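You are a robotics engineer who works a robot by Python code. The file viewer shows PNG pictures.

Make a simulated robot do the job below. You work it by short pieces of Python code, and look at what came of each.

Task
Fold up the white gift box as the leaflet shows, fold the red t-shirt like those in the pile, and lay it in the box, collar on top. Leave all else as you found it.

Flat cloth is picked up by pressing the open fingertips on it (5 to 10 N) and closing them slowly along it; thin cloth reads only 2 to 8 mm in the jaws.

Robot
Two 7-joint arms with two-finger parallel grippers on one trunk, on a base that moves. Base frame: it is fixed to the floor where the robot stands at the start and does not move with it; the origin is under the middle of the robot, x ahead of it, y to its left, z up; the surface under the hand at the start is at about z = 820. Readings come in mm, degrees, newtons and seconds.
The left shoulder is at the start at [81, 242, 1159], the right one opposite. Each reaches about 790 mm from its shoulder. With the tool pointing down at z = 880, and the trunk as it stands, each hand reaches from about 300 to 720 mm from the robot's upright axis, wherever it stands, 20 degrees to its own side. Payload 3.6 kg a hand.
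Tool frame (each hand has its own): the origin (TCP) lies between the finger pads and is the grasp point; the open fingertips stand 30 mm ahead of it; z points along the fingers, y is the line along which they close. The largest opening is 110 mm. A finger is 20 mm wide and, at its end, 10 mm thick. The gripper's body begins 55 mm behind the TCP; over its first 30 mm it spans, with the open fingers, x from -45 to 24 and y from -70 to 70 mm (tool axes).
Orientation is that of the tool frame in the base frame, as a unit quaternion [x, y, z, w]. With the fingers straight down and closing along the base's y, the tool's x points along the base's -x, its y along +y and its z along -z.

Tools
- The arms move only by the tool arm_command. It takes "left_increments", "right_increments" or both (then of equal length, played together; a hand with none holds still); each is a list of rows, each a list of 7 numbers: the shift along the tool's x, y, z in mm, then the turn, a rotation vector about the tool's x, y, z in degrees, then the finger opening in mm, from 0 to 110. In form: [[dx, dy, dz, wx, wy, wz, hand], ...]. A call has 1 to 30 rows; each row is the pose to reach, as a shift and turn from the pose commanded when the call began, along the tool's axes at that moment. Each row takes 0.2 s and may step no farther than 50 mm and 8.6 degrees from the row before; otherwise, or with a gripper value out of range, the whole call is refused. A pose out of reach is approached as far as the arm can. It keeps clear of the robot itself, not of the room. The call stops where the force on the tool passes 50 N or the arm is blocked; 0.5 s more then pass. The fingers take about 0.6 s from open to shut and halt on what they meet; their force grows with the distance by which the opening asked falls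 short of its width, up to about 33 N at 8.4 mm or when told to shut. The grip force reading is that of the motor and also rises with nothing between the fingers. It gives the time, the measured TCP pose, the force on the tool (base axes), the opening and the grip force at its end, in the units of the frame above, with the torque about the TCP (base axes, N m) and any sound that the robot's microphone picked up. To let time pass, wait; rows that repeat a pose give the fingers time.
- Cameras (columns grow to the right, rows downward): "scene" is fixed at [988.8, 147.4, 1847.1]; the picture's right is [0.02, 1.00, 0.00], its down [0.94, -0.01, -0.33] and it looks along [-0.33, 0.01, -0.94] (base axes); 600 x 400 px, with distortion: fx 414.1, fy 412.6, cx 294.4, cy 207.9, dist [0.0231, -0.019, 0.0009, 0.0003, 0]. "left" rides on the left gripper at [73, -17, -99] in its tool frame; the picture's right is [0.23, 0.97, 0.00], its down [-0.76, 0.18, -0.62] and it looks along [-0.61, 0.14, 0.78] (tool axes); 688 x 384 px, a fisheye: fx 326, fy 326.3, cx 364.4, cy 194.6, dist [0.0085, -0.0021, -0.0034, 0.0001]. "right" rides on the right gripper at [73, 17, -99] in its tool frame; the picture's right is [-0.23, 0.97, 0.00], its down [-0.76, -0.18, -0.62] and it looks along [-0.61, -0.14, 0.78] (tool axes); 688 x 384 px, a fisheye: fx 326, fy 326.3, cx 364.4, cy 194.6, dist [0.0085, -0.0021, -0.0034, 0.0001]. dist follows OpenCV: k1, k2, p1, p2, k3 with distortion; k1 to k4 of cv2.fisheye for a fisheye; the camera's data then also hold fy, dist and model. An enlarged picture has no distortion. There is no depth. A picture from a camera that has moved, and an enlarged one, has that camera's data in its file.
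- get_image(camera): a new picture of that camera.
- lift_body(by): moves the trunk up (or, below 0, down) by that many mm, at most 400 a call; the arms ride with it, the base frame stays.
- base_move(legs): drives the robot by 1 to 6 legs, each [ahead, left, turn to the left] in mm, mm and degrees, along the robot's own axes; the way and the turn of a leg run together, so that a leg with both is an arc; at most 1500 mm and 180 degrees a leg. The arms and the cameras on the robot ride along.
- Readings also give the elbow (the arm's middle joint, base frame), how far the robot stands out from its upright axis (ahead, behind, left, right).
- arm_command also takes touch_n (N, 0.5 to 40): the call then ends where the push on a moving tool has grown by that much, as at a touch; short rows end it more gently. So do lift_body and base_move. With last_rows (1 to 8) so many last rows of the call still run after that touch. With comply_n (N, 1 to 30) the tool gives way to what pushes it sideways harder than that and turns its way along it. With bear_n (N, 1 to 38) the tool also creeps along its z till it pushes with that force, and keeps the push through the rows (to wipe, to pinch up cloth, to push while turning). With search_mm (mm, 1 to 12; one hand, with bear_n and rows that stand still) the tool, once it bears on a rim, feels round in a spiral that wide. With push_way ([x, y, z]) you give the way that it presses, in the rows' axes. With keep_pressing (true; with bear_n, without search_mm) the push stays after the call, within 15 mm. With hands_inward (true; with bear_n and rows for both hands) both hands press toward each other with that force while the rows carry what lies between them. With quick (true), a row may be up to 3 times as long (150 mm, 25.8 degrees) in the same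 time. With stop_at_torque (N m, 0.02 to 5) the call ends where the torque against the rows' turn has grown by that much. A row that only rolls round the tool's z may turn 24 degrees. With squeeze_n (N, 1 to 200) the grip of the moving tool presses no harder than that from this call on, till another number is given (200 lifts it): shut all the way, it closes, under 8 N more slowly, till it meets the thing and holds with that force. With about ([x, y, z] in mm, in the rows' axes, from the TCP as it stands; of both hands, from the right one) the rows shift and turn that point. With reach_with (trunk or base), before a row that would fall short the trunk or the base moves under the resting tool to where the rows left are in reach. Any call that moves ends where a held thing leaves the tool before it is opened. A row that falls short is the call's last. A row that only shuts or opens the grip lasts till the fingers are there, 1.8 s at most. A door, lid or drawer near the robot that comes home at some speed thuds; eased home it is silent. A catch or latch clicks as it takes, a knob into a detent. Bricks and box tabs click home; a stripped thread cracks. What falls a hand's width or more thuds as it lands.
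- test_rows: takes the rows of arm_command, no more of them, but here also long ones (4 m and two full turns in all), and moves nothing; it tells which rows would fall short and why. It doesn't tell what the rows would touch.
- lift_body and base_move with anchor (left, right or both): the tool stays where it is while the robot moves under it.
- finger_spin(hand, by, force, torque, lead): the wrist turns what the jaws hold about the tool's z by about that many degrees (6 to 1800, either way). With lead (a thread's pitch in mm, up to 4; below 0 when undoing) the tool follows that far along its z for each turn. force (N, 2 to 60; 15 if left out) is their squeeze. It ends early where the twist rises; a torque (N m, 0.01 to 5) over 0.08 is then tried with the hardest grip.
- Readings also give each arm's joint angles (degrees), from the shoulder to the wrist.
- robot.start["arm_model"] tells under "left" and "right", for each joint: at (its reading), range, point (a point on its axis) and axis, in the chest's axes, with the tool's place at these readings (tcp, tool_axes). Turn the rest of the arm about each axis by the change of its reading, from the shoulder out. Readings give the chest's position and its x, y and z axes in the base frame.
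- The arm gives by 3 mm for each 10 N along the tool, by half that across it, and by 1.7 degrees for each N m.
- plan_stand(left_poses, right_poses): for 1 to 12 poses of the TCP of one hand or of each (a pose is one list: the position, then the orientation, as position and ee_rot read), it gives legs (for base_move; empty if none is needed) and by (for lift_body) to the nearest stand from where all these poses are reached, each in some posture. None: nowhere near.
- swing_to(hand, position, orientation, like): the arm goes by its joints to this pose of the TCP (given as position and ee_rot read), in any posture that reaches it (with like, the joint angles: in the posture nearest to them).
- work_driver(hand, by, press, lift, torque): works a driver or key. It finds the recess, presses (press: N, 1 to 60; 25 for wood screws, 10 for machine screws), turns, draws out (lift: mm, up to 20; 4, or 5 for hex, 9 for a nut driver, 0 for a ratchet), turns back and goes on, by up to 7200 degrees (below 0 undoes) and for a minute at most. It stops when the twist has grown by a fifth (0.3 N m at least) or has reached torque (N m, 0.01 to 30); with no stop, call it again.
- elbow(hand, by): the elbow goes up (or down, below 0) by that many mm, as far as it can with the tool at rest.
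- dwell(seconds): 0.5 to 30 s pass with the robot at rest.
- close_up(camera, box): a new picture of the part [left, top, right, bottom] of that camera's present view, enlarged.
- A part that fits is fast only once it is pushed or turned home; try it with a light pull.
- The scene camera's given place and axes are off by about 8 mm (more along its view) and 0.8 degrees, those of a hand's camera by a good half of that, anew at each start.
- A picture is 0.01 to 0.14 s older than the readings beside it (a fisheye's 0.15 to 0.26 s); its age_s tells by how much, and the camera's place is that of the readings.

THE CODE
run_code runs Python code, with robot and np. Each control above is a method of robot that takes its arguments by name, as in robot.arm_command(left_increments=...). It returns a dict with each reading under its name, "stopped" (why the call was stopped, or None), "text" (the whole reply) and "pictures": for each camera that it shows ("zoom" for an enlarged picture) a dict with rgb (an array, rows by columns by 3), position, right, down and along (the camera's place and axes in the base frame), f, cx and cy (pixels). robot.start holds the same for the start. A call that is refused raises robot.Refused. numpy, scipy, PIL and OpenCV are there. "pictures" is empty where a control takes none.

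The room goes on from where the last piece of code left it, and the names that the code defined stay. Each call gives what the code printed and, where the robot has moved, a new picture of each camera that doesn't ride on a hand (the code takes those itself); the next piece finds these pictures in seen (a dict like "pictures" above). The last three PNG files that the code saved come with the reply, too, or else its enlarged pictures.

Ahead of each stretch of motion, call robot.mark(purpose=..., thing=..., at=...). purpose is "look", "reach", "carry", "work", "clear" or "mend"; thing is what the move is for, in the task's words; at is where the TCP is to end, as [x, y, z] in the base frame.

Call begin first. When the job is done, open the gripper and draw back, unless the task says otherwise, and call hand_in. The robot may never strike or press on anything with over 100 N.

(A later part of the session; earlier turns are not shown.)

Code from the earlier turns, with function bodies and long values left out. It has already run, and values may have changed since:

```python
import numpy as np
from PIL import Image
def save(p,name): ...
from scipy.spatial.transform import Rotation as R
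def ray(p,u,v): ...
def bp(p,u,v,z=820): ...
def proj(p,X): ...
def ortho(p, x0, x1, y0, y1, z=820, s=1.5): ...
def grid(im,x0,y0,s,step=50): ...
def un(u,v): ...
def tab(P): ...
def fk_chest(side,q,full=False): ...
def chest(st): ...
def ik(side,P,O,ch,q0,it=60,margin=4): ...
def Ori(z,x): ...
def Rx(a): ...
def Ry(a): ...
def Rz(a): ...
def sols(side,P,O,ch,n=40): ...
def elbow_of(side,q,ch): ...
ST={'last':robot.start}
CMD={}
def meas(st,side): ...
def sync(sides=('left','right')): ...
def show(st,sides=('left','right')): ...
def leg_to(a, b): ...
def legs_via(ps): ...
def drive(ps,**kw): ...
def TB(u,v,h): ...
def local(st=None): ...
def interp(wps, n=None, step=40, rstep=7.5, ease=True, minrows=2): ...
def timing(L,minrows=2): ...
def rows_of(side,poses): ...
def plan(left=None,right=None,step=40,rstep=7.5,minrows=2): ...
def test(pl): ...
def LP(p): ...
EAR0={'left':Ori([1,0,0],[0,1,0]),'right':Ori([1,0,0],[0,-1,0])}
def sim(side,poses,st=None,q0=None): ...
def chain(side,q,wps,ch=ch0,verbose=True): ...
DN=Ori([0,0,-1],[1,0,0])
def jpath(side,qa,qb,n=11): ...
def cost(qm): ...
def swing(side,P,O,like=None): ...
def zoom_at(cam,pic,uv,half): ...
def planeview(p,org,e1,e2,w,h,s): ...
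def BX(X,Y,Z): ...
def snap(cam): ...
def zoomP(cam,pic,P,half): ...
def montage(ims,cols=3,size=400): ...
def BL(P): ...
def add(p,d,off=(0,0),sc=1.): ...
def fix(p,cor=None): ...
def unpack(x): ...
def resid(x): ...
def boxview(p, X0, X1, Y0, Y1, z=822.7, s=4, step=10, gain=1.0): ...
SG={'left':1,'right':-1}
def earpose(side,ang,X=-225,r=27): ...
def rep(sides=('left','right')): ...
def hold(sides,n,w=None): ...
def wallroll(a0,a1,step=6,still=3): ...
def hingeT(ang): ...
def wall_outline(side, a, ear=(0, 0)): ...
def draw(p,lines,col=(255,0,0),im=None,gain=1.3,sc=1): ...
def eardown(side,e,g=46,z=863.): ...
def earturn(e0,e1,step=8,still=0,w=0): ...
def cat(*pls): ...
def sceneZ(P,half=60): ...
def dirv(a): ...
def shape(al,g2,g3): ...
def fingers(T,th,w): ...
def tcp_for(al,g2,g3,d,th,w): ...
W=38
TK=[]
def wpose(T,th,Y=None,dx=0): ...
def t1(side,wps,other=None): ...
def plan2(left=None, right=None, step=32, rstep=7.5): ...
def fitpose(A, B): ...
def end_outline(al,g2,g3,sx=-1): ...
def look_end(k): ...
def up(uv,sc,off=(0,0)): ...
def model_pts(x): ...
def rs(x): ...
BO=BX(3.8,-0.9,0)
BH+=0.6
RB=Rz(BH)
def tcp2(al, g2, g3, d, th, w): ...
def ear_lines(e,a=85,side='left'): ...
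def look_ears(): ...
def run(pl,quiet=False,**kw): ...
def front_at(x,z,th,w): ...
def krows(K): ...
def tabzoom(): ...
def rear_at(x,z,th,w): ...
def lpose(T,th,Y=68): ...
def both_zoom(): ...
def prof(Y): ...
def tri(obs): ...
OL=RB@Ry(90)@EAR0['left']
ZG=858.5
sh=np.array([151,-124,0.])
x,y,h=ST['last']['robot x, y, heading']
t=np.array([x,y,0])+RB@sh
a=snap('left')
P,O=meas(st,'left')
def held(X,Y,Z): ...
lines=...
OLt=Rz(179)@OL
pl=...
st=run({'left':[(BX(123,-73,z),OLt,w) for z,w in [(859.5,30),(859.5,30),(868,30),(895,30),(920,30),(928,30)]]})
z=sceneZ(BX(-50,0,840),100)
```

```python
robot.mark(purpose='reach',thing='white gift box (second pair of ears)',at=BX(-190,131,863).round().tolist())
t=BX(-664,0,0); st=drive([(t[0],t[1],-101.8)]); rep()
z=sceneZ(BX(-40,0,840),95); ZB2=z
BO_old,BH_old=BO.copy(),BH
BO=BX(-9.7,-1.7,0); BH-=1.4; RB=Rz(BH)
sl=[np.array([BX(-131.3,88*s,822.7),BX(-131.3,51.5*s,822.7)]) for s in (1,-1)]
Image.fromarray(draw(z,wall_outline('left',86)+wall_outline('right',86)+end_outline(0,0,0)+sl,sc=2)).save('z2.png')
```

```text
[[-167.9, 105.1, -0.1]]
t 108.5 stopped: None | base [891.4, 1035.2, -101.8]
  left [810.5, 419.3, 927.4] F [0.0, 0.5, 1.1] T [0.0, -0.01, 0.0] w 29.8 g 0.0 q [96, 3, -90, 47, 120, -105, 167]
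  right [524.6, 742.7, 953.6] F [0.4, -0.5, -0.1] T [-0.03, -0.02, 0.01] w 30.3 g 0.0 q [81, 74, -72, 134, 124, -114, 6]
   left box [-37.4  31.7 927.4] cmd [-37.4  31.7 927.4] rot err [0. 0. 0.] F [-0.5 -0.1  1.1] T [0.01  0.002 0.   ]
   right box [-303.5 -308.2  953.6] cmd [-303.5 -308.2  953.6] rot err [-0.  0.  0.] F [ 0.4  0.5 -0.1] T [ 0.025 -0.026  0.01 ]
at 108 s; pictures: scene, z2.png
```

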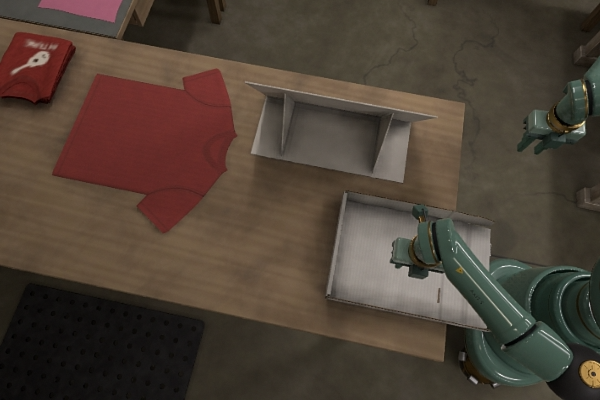

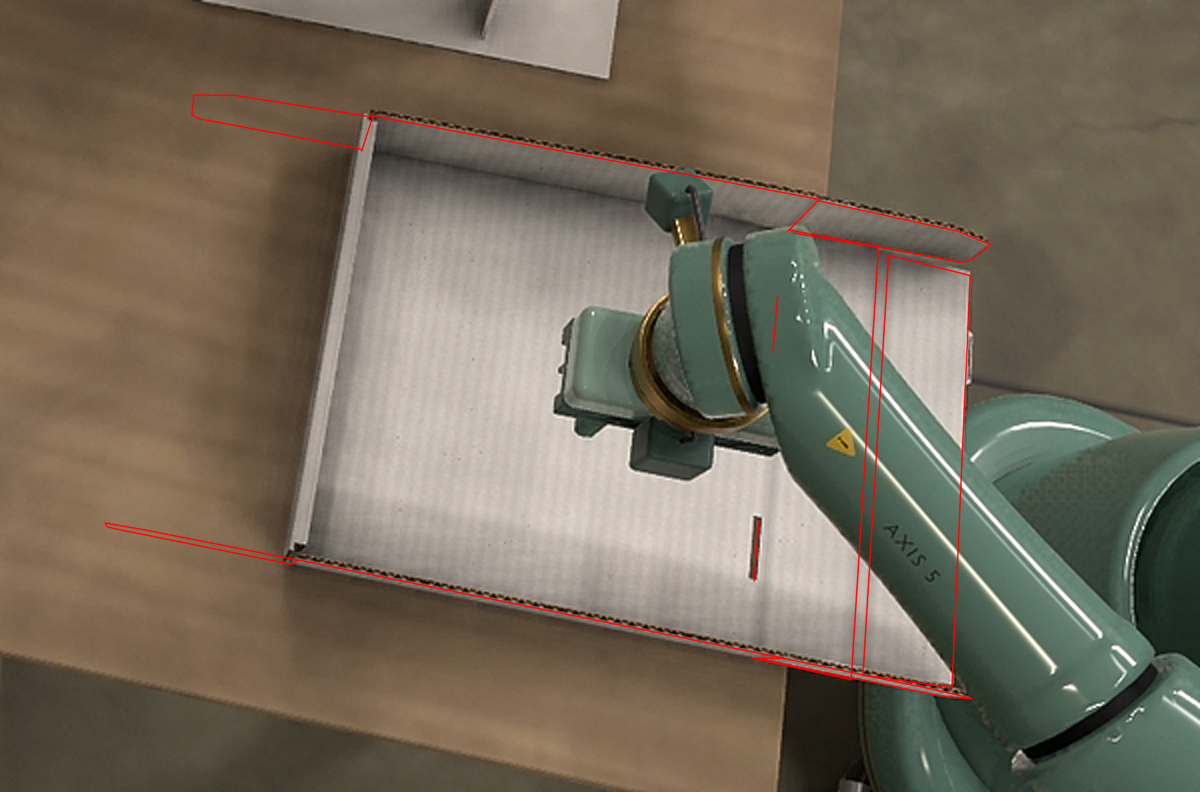

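```python
BO=BX(0.3,-1.3,0)
Pe,Oe=eardown('left',0); P0,O0,_=CMD['left']
tot=np.degrees(R.from_matrix(Oe@O0.T).as_rotvec()[2]); tot=tot-360 if tot>0 else tot; print(tot)
n=14; ss=timing(n-1.01); Pa=Pe+[0,0,52]
pl_=[(P0+(Pa-P0)*s,Rz(tot*s)@O0,30) for s in ss]+[(Pe+[0,0,dz],Oe,30) for dz in (36,16,4,0)]
Pr,Or=eardown('right',0); f,L=interp([tuple(CMD['right']),(Pr+[0,0,52],Or,30)])
pr=[f(s) for s in ss]+[(Pr+[0,0,dz],Or,30) for dz in (36,16,4,0)]
pl={'left':pl_,'right':pr}; r=test(cat(pl,earturn(0,130,step=16)))
if 'every row' in r['text']:
    try:
        st=run(pl); rep()
        ims=[]
        for s in SG:
            pic=snap(s); z=zoomP(s,pic,BX(-150,SG[s]*131,845),85); ims.append(draw(z,wall_outline(s,86)))
        Image.fromarray(np.hstack(ims)).save('z1.png')
    except robot.Refused as e: print(e)
```

```text
-269.93608827382184
27 rows: left hand would fall short: row 10, 11, 12, 13, 14, 15, 16, 17, 18, 19, 20, 21, 22, 23, 24, 25 (row 10: joint 3, 7 at its end (1 is at the shoulder); short by 7.0 mm and 145.0 degrees; another posture of the arm reaches the last pose; with reach_with the robot looks for a place from which the rows are in reach)
at 108 s; pictures: scene
```

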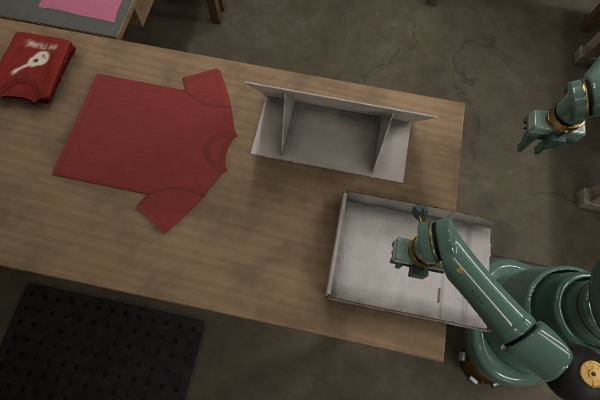

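```python
def rows_of(side,poses):
    P0,O0,_=CMD[side]; out=[]; prev=np.zeros(3)
    for P,O,w in poses:
        v=np.degrees(R.from_matrix(O0.T@O).as_rotvec()); n=np.linalg.norm(v)
        if n>1e-6:
            alt=v*(n-360)/n
            if np.linalg.norm(alt-prev)<np.linalg.norm(v-prev): v=alt
        prev=v
        out.append([*np.round(O0.T@(np.array(P)-P0),2).tolist(),*np.round(v,3).tolist(),round(float(np.clip(w,0,110)),1)])
    return out
# the small lean is taken out in the last rows, so the turn is a pure roll
pl_=[(P0+(Pa-P0)*s,O0@Rz(-tot*s),30) for s in ss]+[(Pe+[0,0,dz],O0@Rz(-tot),30) for dz in (36,16,4,0)]
print(np.degrees(R.from_matrix(Oe.T@O0@Rz(-tot)).as_rotvec()))
pl={'left':pl_,'right':pr}; r=test(pl)
if 'every row' in r['text']:
    try:
        st=run(pl); rep()
        ims=[]
        for s in SG:
            pic=snap(s); z=zoomP(s,pic,BX(-150,SG[s]*131,845),85); ims.append(draw(z,wall_outline(s,86)))
        Image.fromarray(np.hstack(ims)).save('z1.png')
    except robot.Refused as e: print(e)
```

```text
[ 2.16091421e-01 -1.37496313e-01  1.63520331e-04]
18 rows: every row is in reach
row 1 steps farther than a row can; nothing moved
at 108 s; pictures: scene
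```

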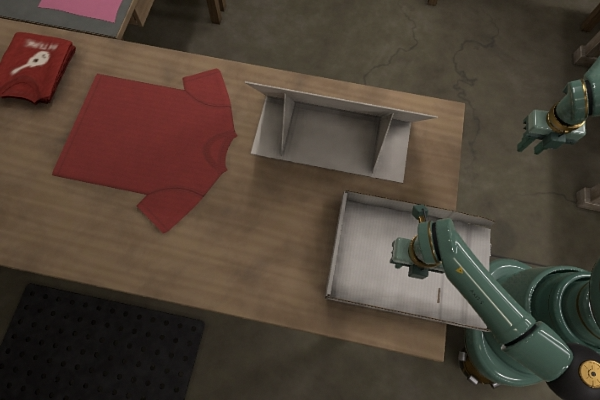

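```python
n=16; ss=timing(n-1.01)
pl={'left':[(P0+(Pa-P0)*s,O0@Rz(-tot*s),30) for s in ss],'right':[f(s) for s in ss]}
st=run(pl,quick=True); rep()
if not st['stopped']:
    st=run({s:[(eardown(s,0)[0]+[0,0,dz],eardown(s,0)[1],30) for dz in (42,24,8,0)] for s in SG}); rep()
    ims=[]
    for s in SG:
        pic=snap(s); z=zoomP(s,pic,BX(-150,SG[s]*131,845),85); ims.append(draw(z,wall_outline(s,86)))
    Image.fromarray(np.hstack(ims)).save('z1.png')
```

```text
t 112.1 stopped: None | base [891.2, 1035.0, -101.8]
  left [937.0, 547.8, 914.1] F [-0.2, -0.9, 0.7] T [0.01, -0.02, 0.0] w 29.8 g 0.1 q [67, 31, -58, 108, 121, -142, -60]
  right [679.9, 601.9, 914.4] F [0.8, -0.3, -1.0] T [0.02, 0.04, 0.01] w 30.3 g 0.0 q [75, 30, -68, 106, 118, -131, -63]
  >> left joints allow a turn about the tool's z of: [120.0, -250.0]
  >> right joints allow a turn about the tool's z of: [270.0, -120.0]
   left box [-180.6  131.4  914.1] cmd [-180.5  131.   915. ] rot err [-0.4 -0.2 -0.1] F [ 0.9 -0.   0.7] T [0.018 0.014 0.   ]
   right box [-180.7 -131.3  914.4] cmd [-180.5 -131.   915. ] rot err [-0.3  0.1  0. ] F [ 0.1  0.8 -1. ] T [-0.043  0.011  0.01 ]
t 113.4 stopped: None | base [891.2, 1035.0, -101.8]
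  left [936.0, 546.6, 863.0] F [0.2, -0.5, -0.1] T [0.01, -0.01, -0.01] w 29.8 g 0.0 q [58, 29, -55, 105, 109, -138, -68]
  right [680.3, 601.4, 864.3] F [-0.1, -0.2, 0.5] T [-0.01, 0.0, 0.02] w 30.3 g 0.0 q [67, 28, -67, 103, 108, -127, -69]
  >> left joints allow a turn about the tool's z of: [110.0, -250.0]
  >> right joints allow a turn about the tool's z of: [250.0, -120.0]
   left box [-179.2  130.7  863. ] cmd [-180.5  131.   863. ] rot err [-0.1  0.1  0.1] F [ 0.4  0.3 -0.1] T [ 0.008  0.012 -0.01 ]
   right box [-180.3 -130.8  864.3] cmd [-180.5 -131.   863. ] rot err [-0.3  0.1  0. ] F [ 0.2 -0.1  0.5] T [ 0.002 -0.01   0.02 ]
at 113 s; pictures: scene, z1.png
```

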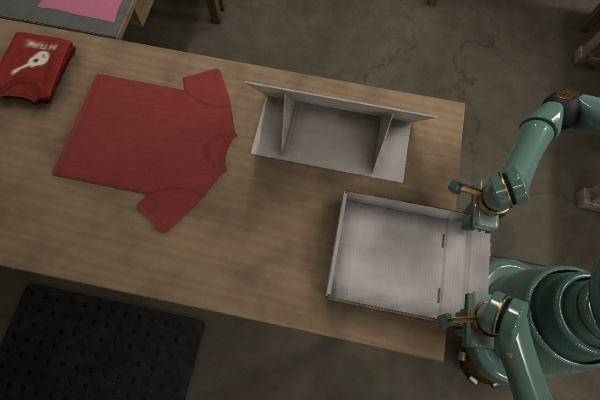

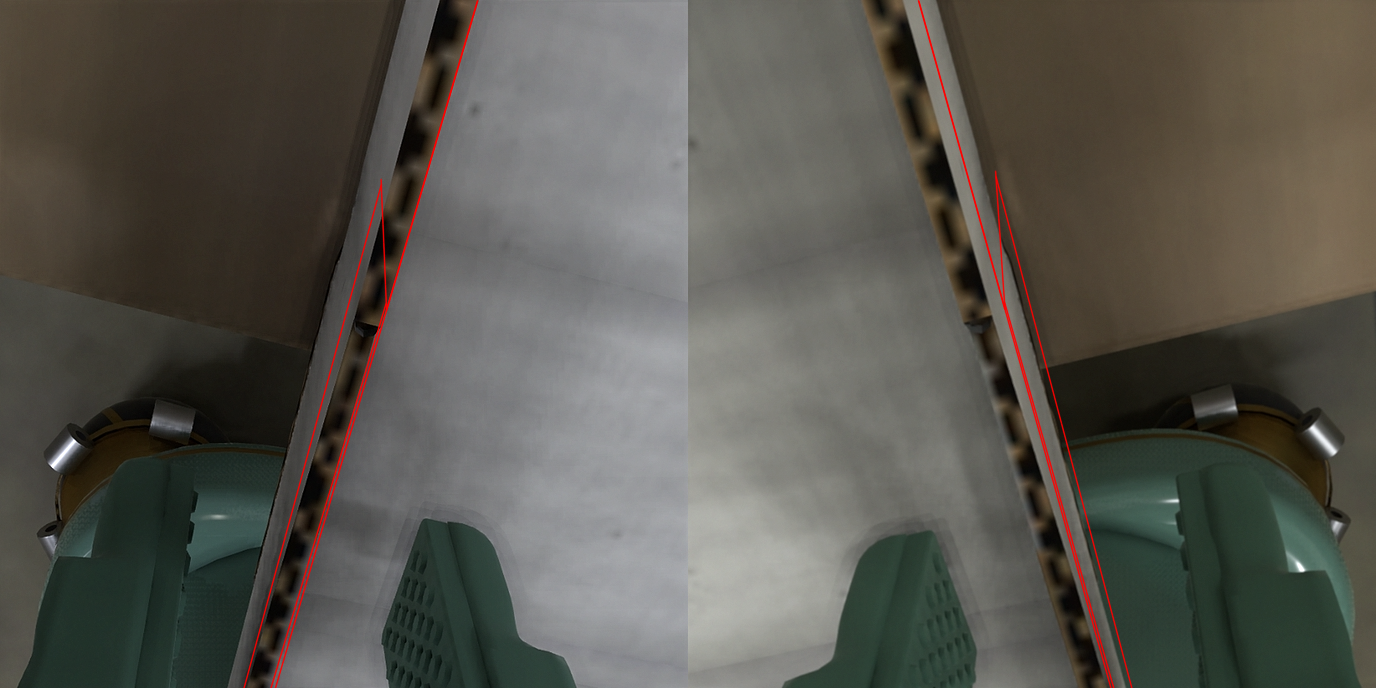

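```python
BO=BX(-0.3,1.5,0)
robot.mark(purpose='work',thing='white gift box (second pair of ears)',at=eardown('left',90)[0].round().tolist())
pl=cat({s:[(*eardown(s,0),0)]*2 for s in SG},earturn(0,130,step=7.7,still=2),earturn(130,90,step=8),{s:[(*eardown(s,90),28)]*2 for s in SG})
print(len(pl['left']))
st=run(pl,touch_n=25); rep()
ims=[]
for s in SG:
    pic=snap(s); z=zoomP(s,pic,BX(-135,SG[s]*100,850),85); ims.append(draw(z,wall_outline(s,86,(86,0))))
Image.fromarray(np.hstack(ims)).save('z1.png')
```

```text
28
t 120.5 stopped: None | base [891.2, 1035.0, -101.8]
  left [884.2, 512.1, 863.5] F [-0.4, -0.1, -0.8] T [0.0, 0.0, 0.01] w 28.1 g 0.2 q [69, 22, -65, 90, 105, -125, 13]
  right [716.9, 546.2, 863.3] F [1.8, 0.3, -0.1] T [0.01, 0.02, 0.02] w 28.0 g 0.0 q [77, 19, -76, 87, 106, -116, 13]
  >> left joints allow a turn about the tool's z of: [190.0, -160.0]
  >> right joints allow a turn about the tool's z of: [190.0, -190.0]
   left box [-134.5   85.6  863.5] cmd [-134.5   85.   863. ] rot err [-0.3 -0.1 -0.1] F [ 0.2 -0.4 -0.8] T [0.   0.   0.01]
   right box [-133.5  -85.2  863.3] cmd [-134.5  -85.   863. ] rot err [-0.1  0.1  0.2] F [-0.7  1.7 -0.1] T [-0.022  0.006  0.02 ]
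at 120 s; pictures: scene, z1.png
```

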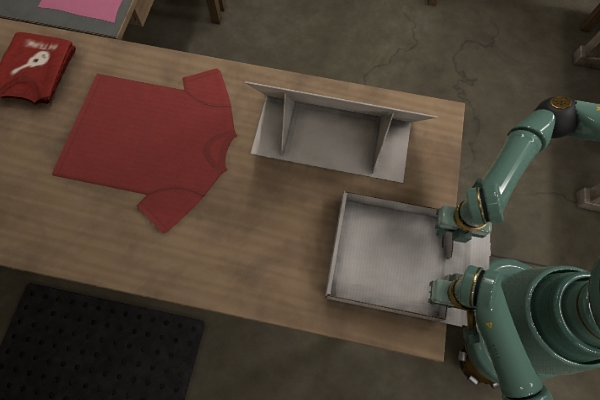

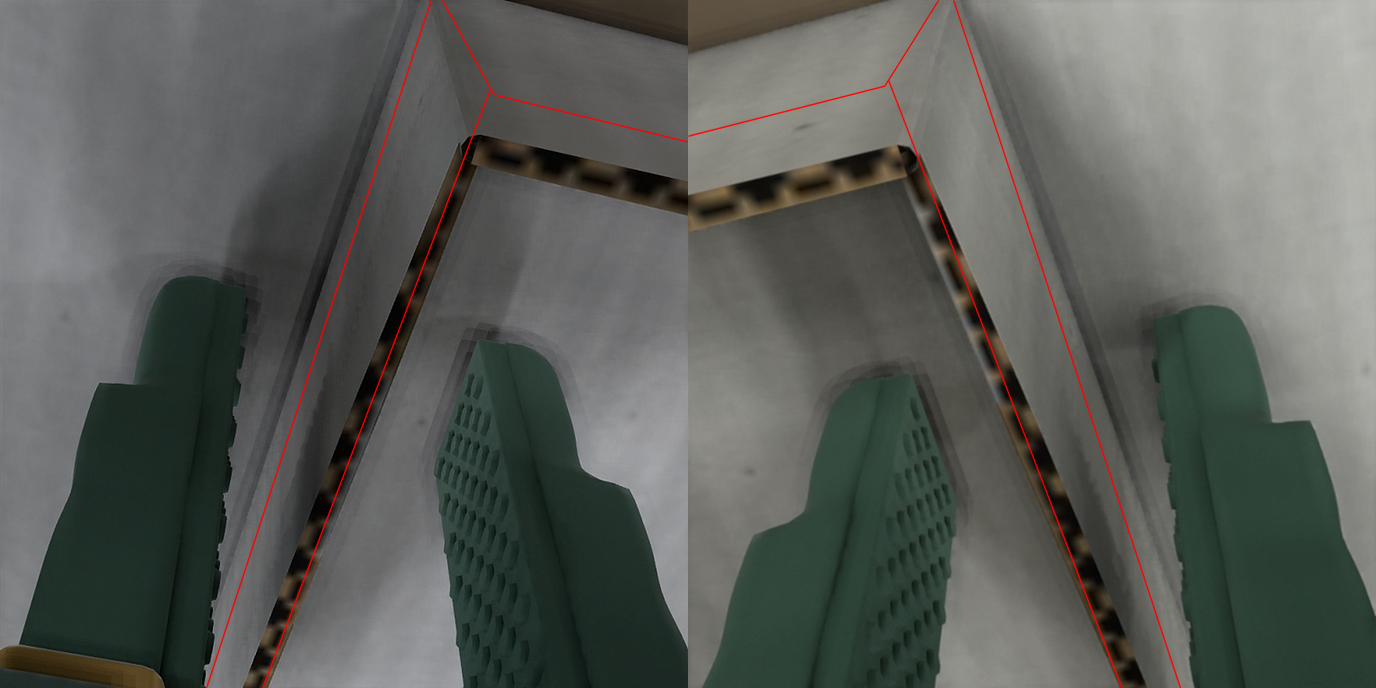

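```python
print(BL(local()[0]))
YW=-70
OH=RB@Rz(90)@DN; OHL=RB@Ry(-14)@Rz(90)@DN
wl=[(BX(-134.5,86,925),OH,28),(BX(-90,72,926),OH,10),(BX(5,57,890),OHL,0),(BX(23,55,861),OHL,0)]
wr=[(BX(-134.5,-85,925),RB@Ry(90)@EAR0['right'],28),(BX(-215,-135,912),RB@Ry(66)@EAR0['right'],38),(BX(-258,-156,840),RB@Ry(45)@EAR0['right'],38),(*wpose((-126,-42),33,-150),38),(*wpose((-128,-44),32),38)]
r0=test(plan2(wl+[(BX(25,55,845),OHL,0)],wr+[(*wpose(T,th),38) for T,th in TK]))
pl=plan2(wl,wr); r=test(pl)
if 'every row' in r['text'] and 'every row' in r0['text']:
    robot.mark(purpose='reach',thing='white gift box (second end wall)',at=wpose((-128,-44),32)[0].round().tolist())
    st=run(pl); rep()
    z=sceneZ(BX(-60,0,840),75); sl=[np.array([BX(-131.3,88*s,822.7),BX(-131.3,51.5*s,822.7)]) for s in (1,-1)]
    Image.fromarray(draw(z,wall_outline('left',89,(86,0))[:2]+wall_outline('right',89,(86,0))[:2]+sl+end_outline(0,0,0),sc=2)).save('z2.png')
```

```text
[-647.67543258  -15.12021645    0.        ]
26 rows: every row is in reach
14 rows: every row is in reach
t 123.7 stopped: None | base [891.2, 1035.0, -101.8]
  left [820.4, 364.5, 862.4] F [-0.2, -0.1, -0.4] T [0.03, -0.04, 0.0] w 0.1 g 26.3 q [78, 0, -60, 43, 74, -96, -25]
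  right [759.7, 671.9, 777.4] F [0.3, -0.7, -0.4] T [0.01, 0.01, -0.01] w 37.9 g 0.0 q [47, 24, -101, 117, 16, -120, 49]
  >> left joints allow a turn about the tool's z of: [140.0, -200.0]
  >> right joints allow a turn about the tool's z of: [200.0, -280.0]
   left box [ 23.1  53.5 862.4] cmd [ 23.  55. 861.] rot err [-0.  -0.2 -0.2] F [ 0.1 -0.2 -0.4] T [0.033 0.038 0.   ]
   right box [-265.3  -69.1  777.4] cmd [-266.   -70.   777.4] rot err [-0.1  0.  -0.1] F [ 0.6  0.4 -0.4] T [-0.012  0.008 -0.01 ]
at 124 s; pictures: scene, z2.png
```

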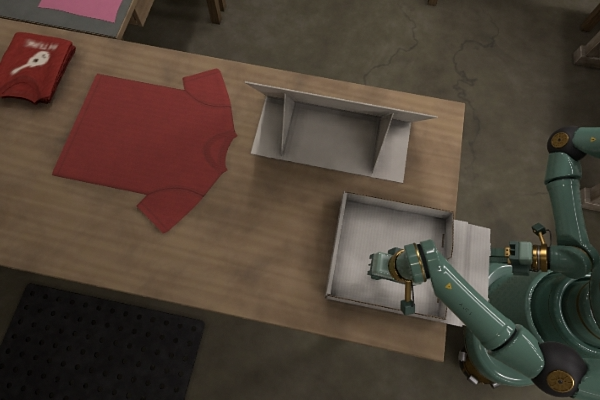

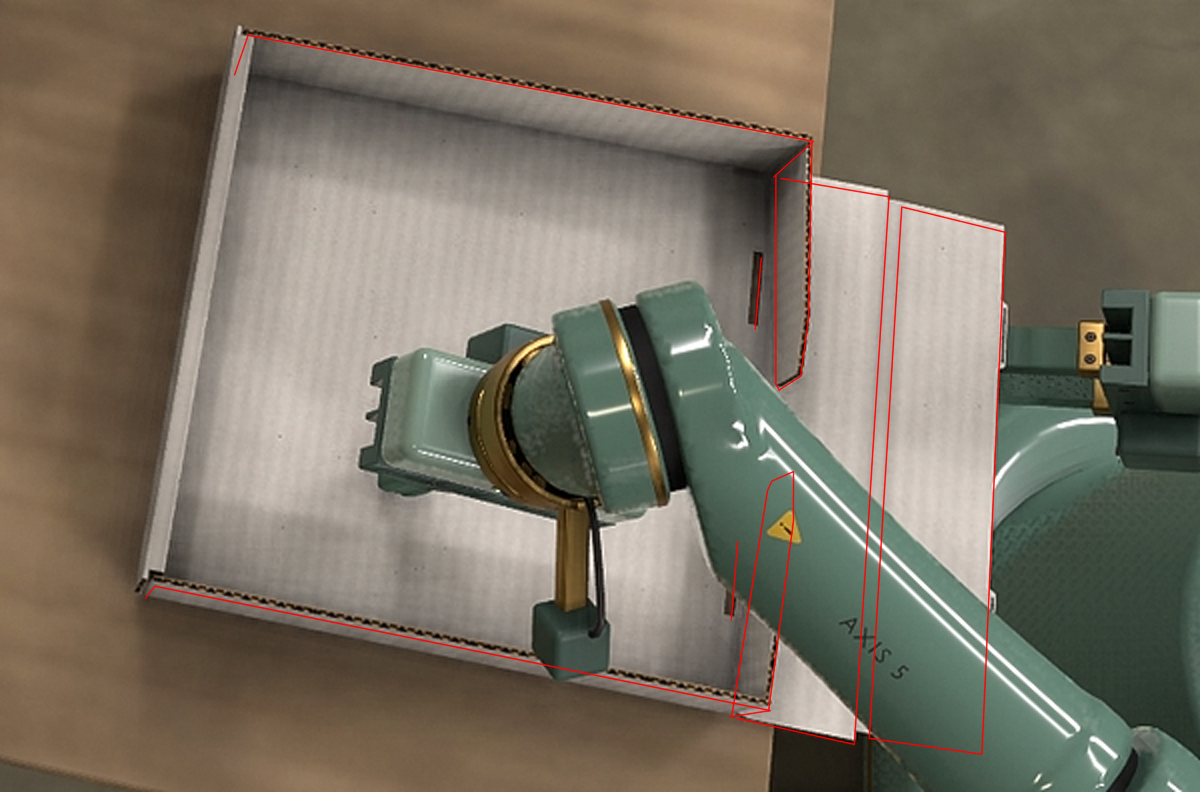

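```python
BO=BX(0.8,-1.3,0)
robot.mark(purpose='work',thing='white gift box (second end wall)',at=wpose((11.5,40),90)[0].round().tolist())
P,O,_=CMD['left']
st=run({'left':[(P+[0,0,-dz],O,0) for dz in (4,7,9,11)]},touch_n=4,quiet=True); rep(['left'])
st=run(hold(['left'],4),bear_n=24,keep_pressing=True,quiet=True); rep(['left'])
PATH=[(T,th) for T,th in TK[:6]]+[((-24.5,87.5),44),((-15,88),52),((-10.9,86.4),57),((-6.9,84),62),((-5,81.2),66.5),((-3.2,75.2),71),((-0.5,70),74)]
pl=plan(right=[(*wpose(T,th),W) for T,th in PATH],step=10,rstep=4.5); print(len(pl['right']))
st=run(cat(pl,{'right':[pl['right'][-1]]*2}),touch_n=18); rep()
look_end((90,62,35))
```

```text
resync left err 3.6 0.2
   left box [ 20.8  56.4 853.3] cmd [ 20.8  56.4 853.3] rot err [ 0. -0. -0.] F [-0.9  0.8  1.9] T [ 0.049  0.01  -0.04 ]
  resync left err 1.8 0.2
   left box [ 22.4  55.9 853.1] cmd [ 22.4  55.9 853.1] rot err [-0.  0. -0.] F [-7.7  0.8 20.4] T [0.037 0.212 0.   ]
27
t 136.1 stopped: None | base [891.3, 1035.0, -101.8]
  right [729.6, 547.6, 895.4] F [-0.5, -0.1, 7.1] T [-0.19, 0.04, 0.06] w 38.5 g 1.5 q [70, 20, -68, 101, 90, -123, 22]
  >> right joints allow a turn about the tool's z of: [150.0, -190.0]
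   left box [ 26.2  54.7 852.6] cmd [ 22.4  55.9 853.1] rot err [-0.1 -0.6  0.2] F [ 0.1  0.7 25.1] T [ 0.012 -0.008  0.07 ]
   right box [-138.3  -71.7  895.4] cmd [-138.5  -70.   891.4] rot err [ 0.4 -0.8  0.1] F [ 0.2 -0.5  7.1] T [-0.    -0.194  0.06 ]
at 136 s; pictures: scene, z2.png, l.png
```

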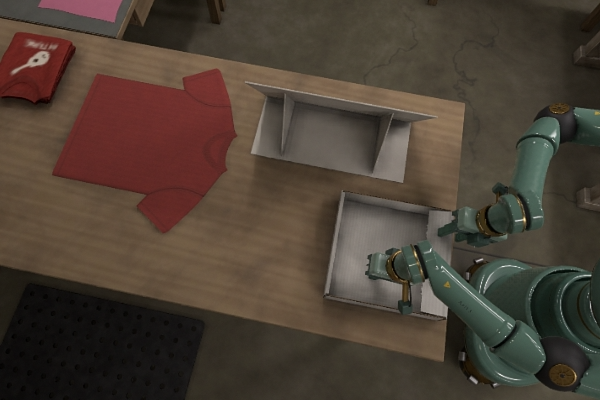

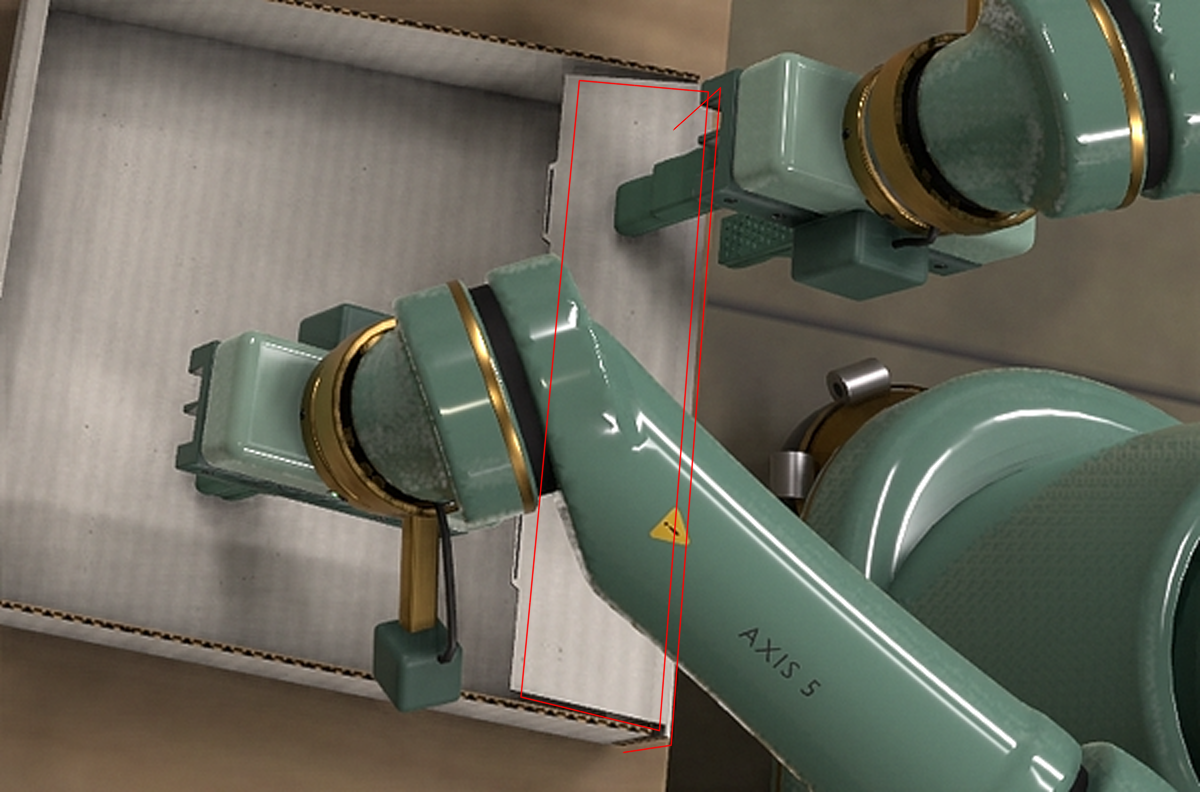

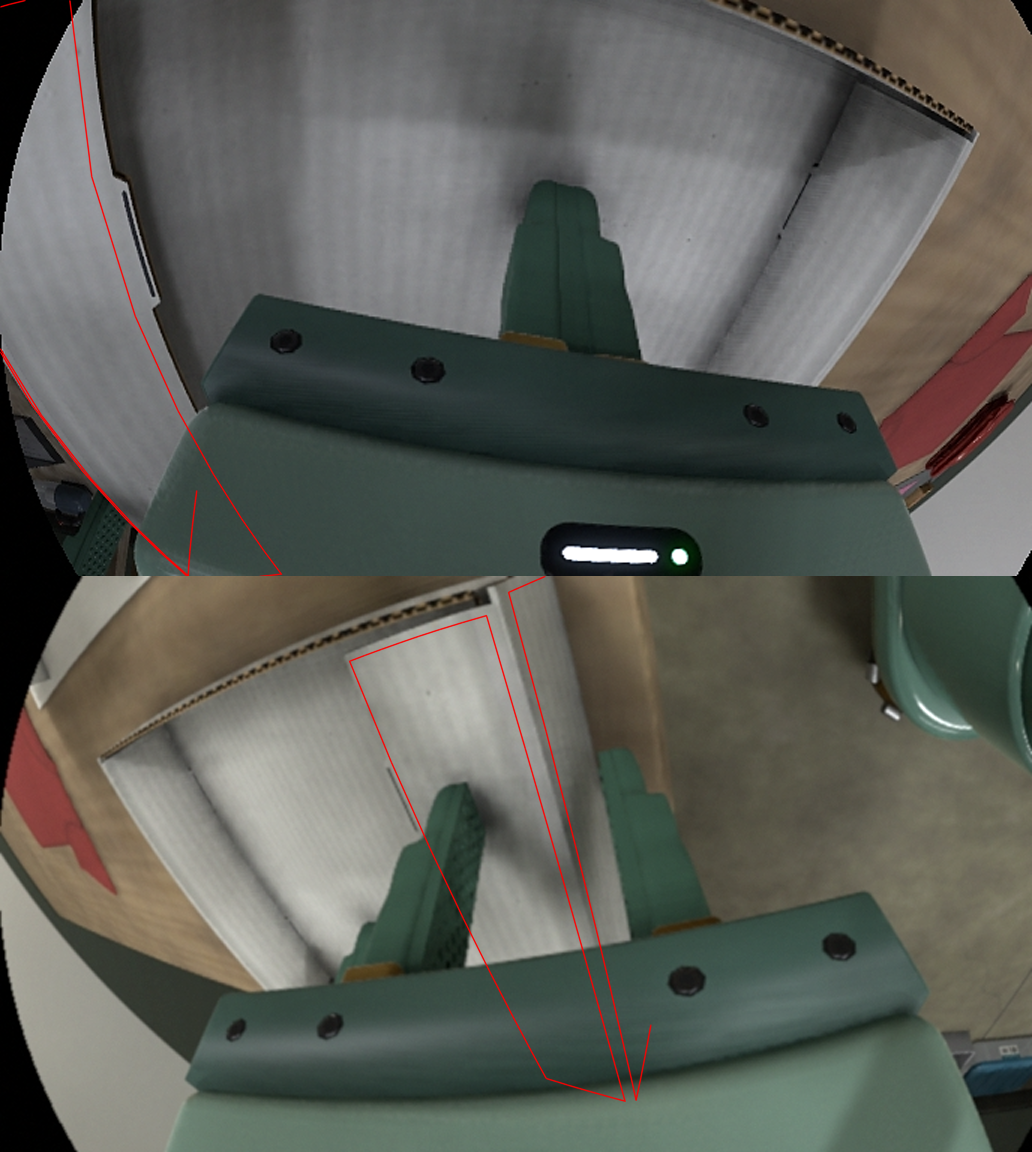

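```python
BO=BX(4.2,-2.5,0); YW=-69
rows=krows([(26,50,75,35,-5.5),(27.5,45,79,32,-5),(27,40,83,29,-5),(26.5,35,87,29,-4.5),(24,29,90,25,-4)])['right']
rows+=[(*wpose((11.2,z),90),25) for z in (49,44,40,39)]
st=run({'right':rows+rows[-1:]},touch_n=22); rep()
b=snap('right'); zB=zoomP('right',b,BX(-125,-100,845),75); Image.fromarray(draw(zB,end_outline(90,90,67),gain=1.3)).save('z1.png')
Image.fromarray(draw(sceneZ(BX(-110,0,850),65),end_outline(90,90,67),sc=2)).save('z3.png')
```

```text
resync right err 15.4 0.5
t 138.3 stopped: stopped in row 9 (right hand): the held thing left the tool; the commanded pose is now the measured one | base [891.2, 1035.0, -101.8]
  right [726.2, 531.8, 875.8] F [0.5, 2.0, 0.8] T [-0.11, -0.05, 0.02] w 27.3 g 5.4 q [73, 14, -67, 82, 105, -124, 13]
  >> right joints allow a turn about the tool's z of: [170.0, -190.0]
  >> stopped in row 9 (right hand): the held thing left the tool; the commanded pose is now the measured one
   left box [ 22.   57.1 852.7] cmd [ 18.2  58.4 853.1] rot err [-0.1 -0.6  0.2] F [-0.9  1.5 24. ] T [0.037 0.018 0.07 ]
   right box [-126.3  -69.3  875.8] cmd [-126.3  -69.3  875.8] rot err [-0. -0.  0.] F [-2.1  0.1  0.8] T [ 0.072 -0.097  0.02 ]
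at 138 s; pictures: scene, z1.png, z3.png
```

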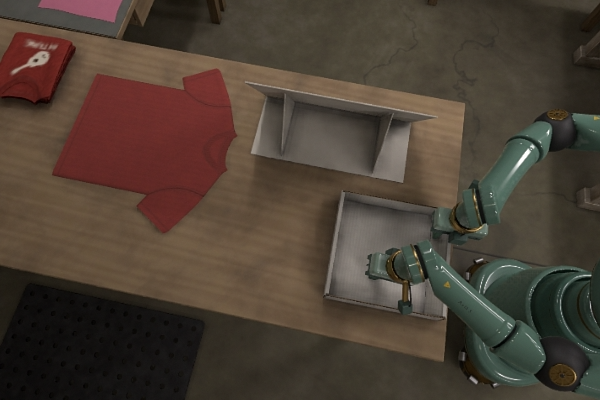

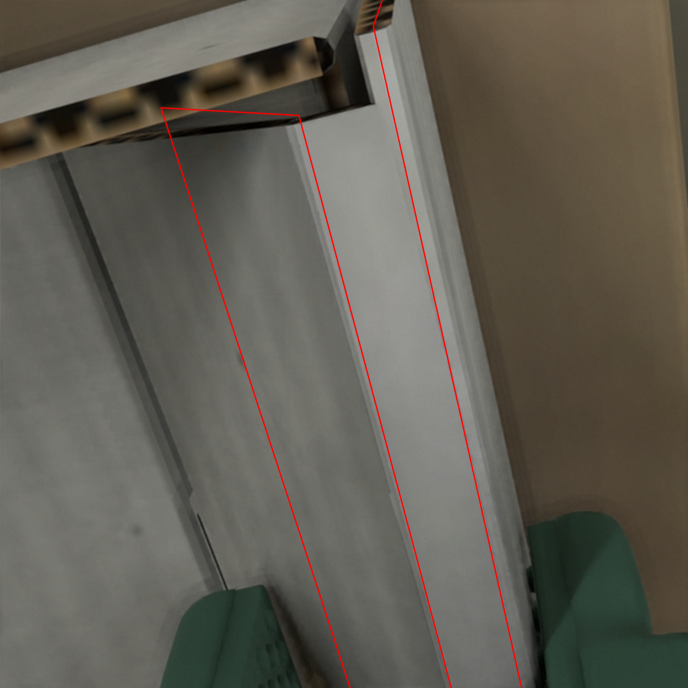

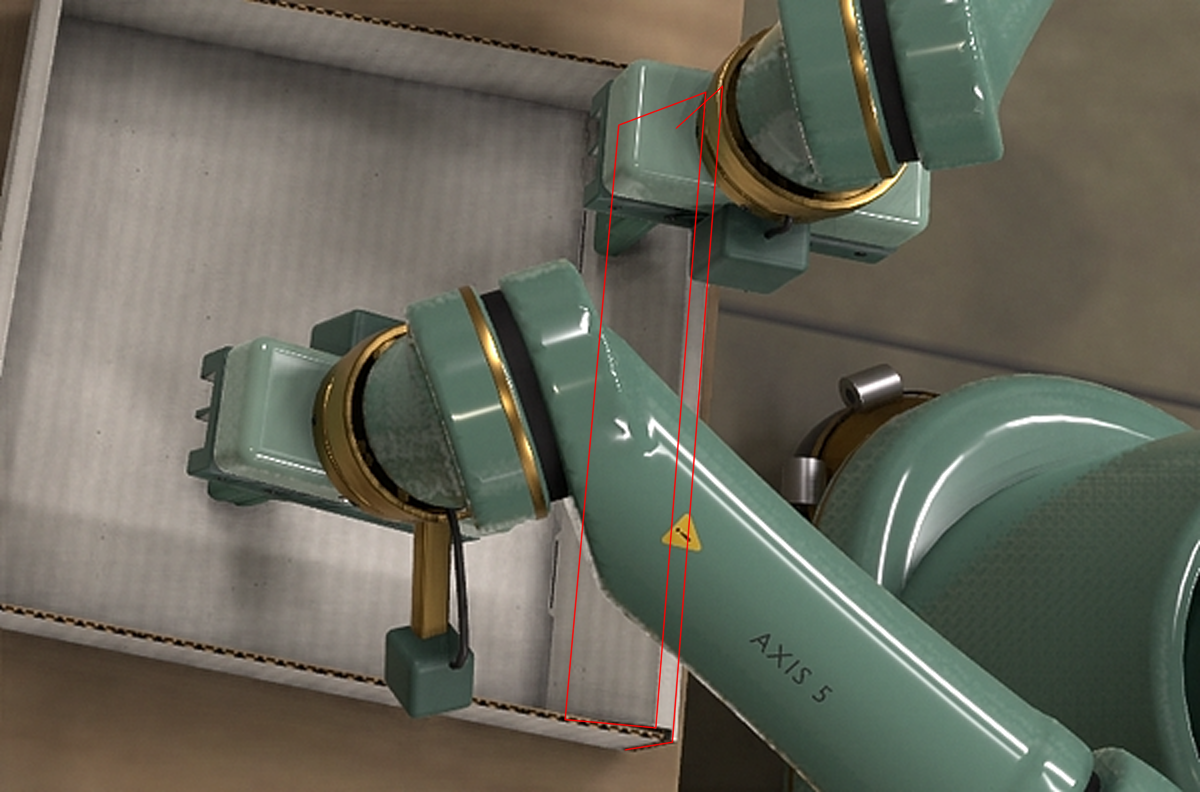

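```python
rows=[(*wpose((11.2,z),90),25) for z in (50,46,42,38,36,36,36)]
st=run({'right':rows},touch_n=25); rep()
b=snap('right'); zB=zoomP('right',b,BX(-125,-100,845),75); Image.fromarray(draw(zB,end_outline(90,90,67),gain=1.3)).save('z1.png')
```

```text
resync right err 1.8 0.5
t 140.1 stopped: stopped in row 6 (right hand): the held thing left the tool; the commanded pose is now the measured one | base [891.3, 1035.0, -101.8]
  right [726.3, 530.8, 858.5] F [-0.7, -0.7, -0.4] T [-0.15, 0.06, 0.02] w 26.9 g 8.2 q [71, 14, -67, 81, 102, -122, 11]
  >> right joints allow a turn about the tool's z of: [170.0, -180.0]
  >> stopped in row 6 (right hand): the held thing left the tool; the commanded pose is now the measured one
   left box [ 22.1  57.1 852.6] cmd [ 18.2  58.4 853.1] rot err [-0.1 -0.5  0.1] F [-3.1  1.6 24.9] T [ 0.05   0.051 -0.01 ]
   right box [-125.3  -69.   858.5] cmd [-125.3  -69.   858.5] rot err [-0.  0.  0.] F [ 0.8 -0.5 -0.4] T [-0.028 -0.159  0.02 ]
at 140 s; pictures: scene, z1.png
```

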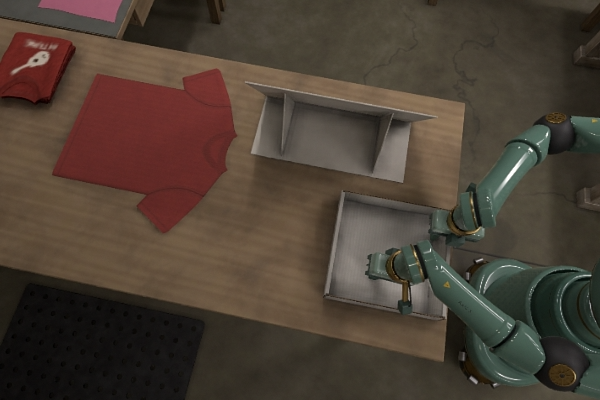

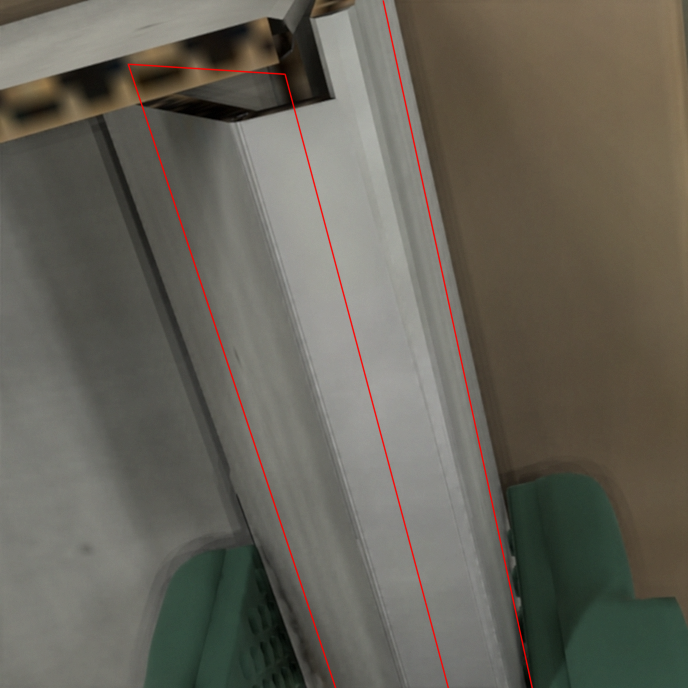

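```python
BO=BX(1.0,0,0)
rows=[(*wpose((x,z),90),w) for x,z,w in [(10.5,37.5,20),(9,38,12),(7.5,38.5,0),(7,38.5,0)]]+[(*wpose(rear_at(-2.5,9,th,w),th),0) for th,w in [(87,19),(84,17),(84,17)]]
st=run({'right':rows},touch_n=25); rep()
if not st['stopped']:
    P,O=meas(st,'left'); CMD['left'][0]=P+O[:,2]*9.5; CMD['left'][1]=O
    wl=[(BX(15,58,880),RB@Ry(78)@EAR0['left'],0),(BX(-70,66,922),RB@Ry(85)@EAR0['left'],20),(*lpose((4,98),90),38),(*lpose((4,92),90),38)]
    robot.mark(purpose='reach',thing='white gift box (end wall, left tab)',at=lpose((3,40),90)[0].round().tolist())
    st=run(plan(left=wl,step=25),quiet=True); rep(); sync(['left'])
    a=snap('left'); zA=zoomP('left',a,BX(-130,85,850),80); Image.fromarray(draw(zA,end_outline(90,90,79),gain=1.4)).save('z1.png')
```

```text
t 141.9 stopped: None | base [891.2, 1035.0, -101.8]
  right [727.8, 538.5, 860.9] F [0.0, 0.3, -4.2] T [0.02, 0.0, 0.06] w 13.0 g 33.6 q [70, 16, -68, 88, 97, -120, 14]
  >> right joints allow a turn about the tool's z of: [160.0, -180.0]
   left box [ 21.5  58.2 852.2] cmd [ 17.2  58.4 853.1] rot err [-0.1 -0.5  0.1] F [-1.8  1.1 23.7] T [ 0.037  0.018 -0.01 ]
   right box [-134.2  -69.1  860.9] cmd [-135.2  -69.   861.1] rot err [0.2 0.4 0.2] F [-0.3 -0.1 -4.2] T [-0.004  0.02   0.06 ]
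   left box [-136.3   68.   913.6] cmd [-134.    68.   913.4] rot err [-0.1  0.6  0. ] F [-0.6  0.2  0.2] T [ 0.008 -0.039  0.02 ]
   right box [-132.6  -69.7  861.6] cmd [-135.2  -69.   861.1] rot err [0.2 0.5 0. ] F [ 0.6 -0.3  0. ] T [-0.042  0.104  0.01 ]
at 145 s; pictures: scene, z1.png
```

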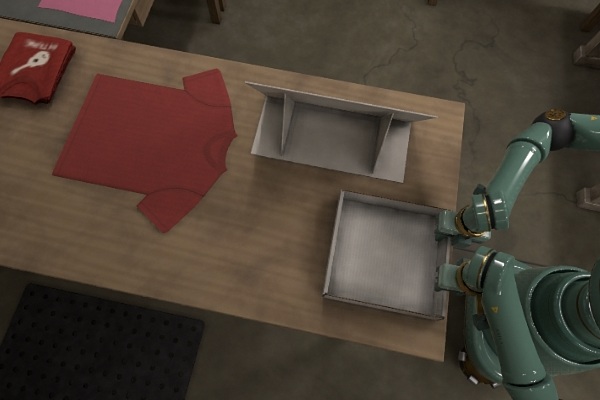

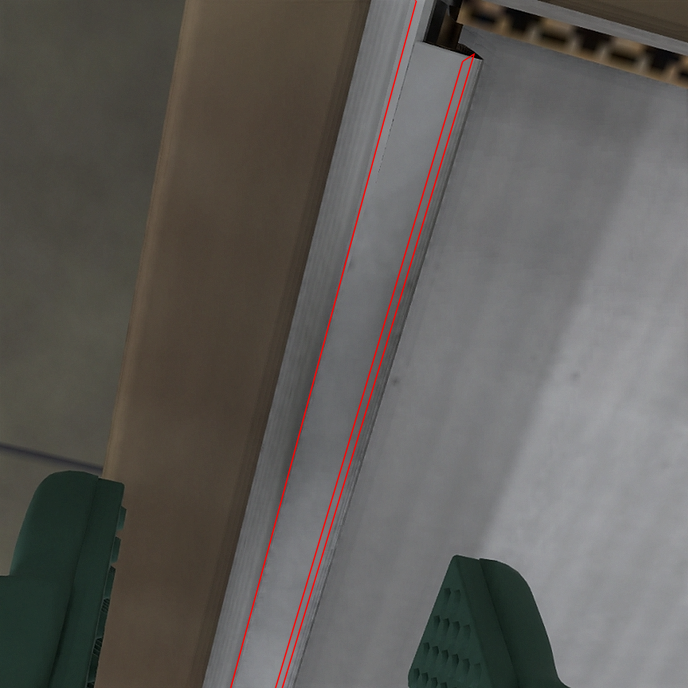

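```python
robot.mark(purpose='work',thing='white gift box (tabs)',at=lpose((5,36),90)[0].round().tolist())
Rn=tuple(CMD['right'])
L_=[(*lpose((x,z),90),w) for x,z,w in [(6,82,36),(7,64,36),(7.5,49,34),(7.5,43,26),(7,43,14),(6,43,0),(5.5,43,0),(5,43,0),(5,43,0),(5,43,0)]]
R_=[Rn]*5+[(*wpose(rear_at(x,9,th,w),th),0) for x,th,w in [(-2,85,14),(-1,87,12),(0,89,10),(0.3,90,9),(0.3,90,9)]]
st=run({'left':L_,'right':R_}); rep()
if st['left_width']<10.5 and st['right_width']<10.5:
    dz=[0,0,0,3,6,9,12,14,14]
    st=run({'left':[(*lpose((5,43-d),90),0) for d in dz],'right':[(*wpose((4.8,39-d*0.85),90),0) for d in dz]},touch_n=32,squeeze_n=10); rep()
both_zoom()
```

```text
t 147.3 stopped: None | base [891.2, 1035.0, -101.8]
  left [863.2, 509.5, 862.7] F [0.9, -2.7, -0.4] T [0.0, -0.04, 0.21] w 8.5 g 32.4 q [67, 16, -61, 85, 103, -130, 15]
  right [727.3, 535.2, 861.2] F [0.2, 1.8, 1.0] T [-0.07, -0.04, 0.11] w 8.4 g 33.8 q [72, 15, -68, 83, 103, -123, 12]
  >> left joints allow a turn about the tool's z of: [190.0, -160.0]
  >> right joints allow a turn about the tool's z of: [160.0, -190.0]
   left box [-133.7   69.4  862.7] cmd [-133.    68.   864.4] rot err [0.2 0.3 0.5] F [ 2.5  1.4 -0.4] T [0.039 0.008 0.21 ]
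   right box [-130.8  -68.9  861.2] cmd [-133.2  -69.   860.4] rot err [0.1 0.1 0.3] F [-1.8 -0.2  1. ] T [ 0.054 -0.06   0.11 ]
t 149.3 stopped: None | base [891.2, 1035.0, -101.8]
  left [862.0, 510.5, 854.6] F [1.0, -1.5, 13.1] T [0.08, 0.0, 0.08] w 9.2 g 9.8 q [66, 16, -61, 85, 101, -129, 13]
  right [728.0, 535.9, 855.2] F [-0.2, 0.4, 13.5] T [-0.07, 0.05, 0.15] w 9.7 g 9.9 q [71, 15, -68, 82, 102, -122, 11]
  >> left joints allow a turn about the tool's z of: [190.0, -160.0]
  >> right joints allow a turn about the tool's z of: [160.0, -180.0]
  >> heard: click, click
   left box [-134.4   68.   854.6] cmd [-133.    68.   850.4] rot err [-0.1 -0.4  0.5] F [ 1.3  1.3 13.1] T [-0.016  0.078  0.08 ]
   right box [-131.7  -68.4  855.2] cmd [-133.2  -69.   848.5] rot err [ 0.3 -0.2  0.4] F [-0.4 -0.3 13.5] T [-0.035 -0.079  0.15 ]
at 149 s; pictures: scene, z1.png, z3.png
```

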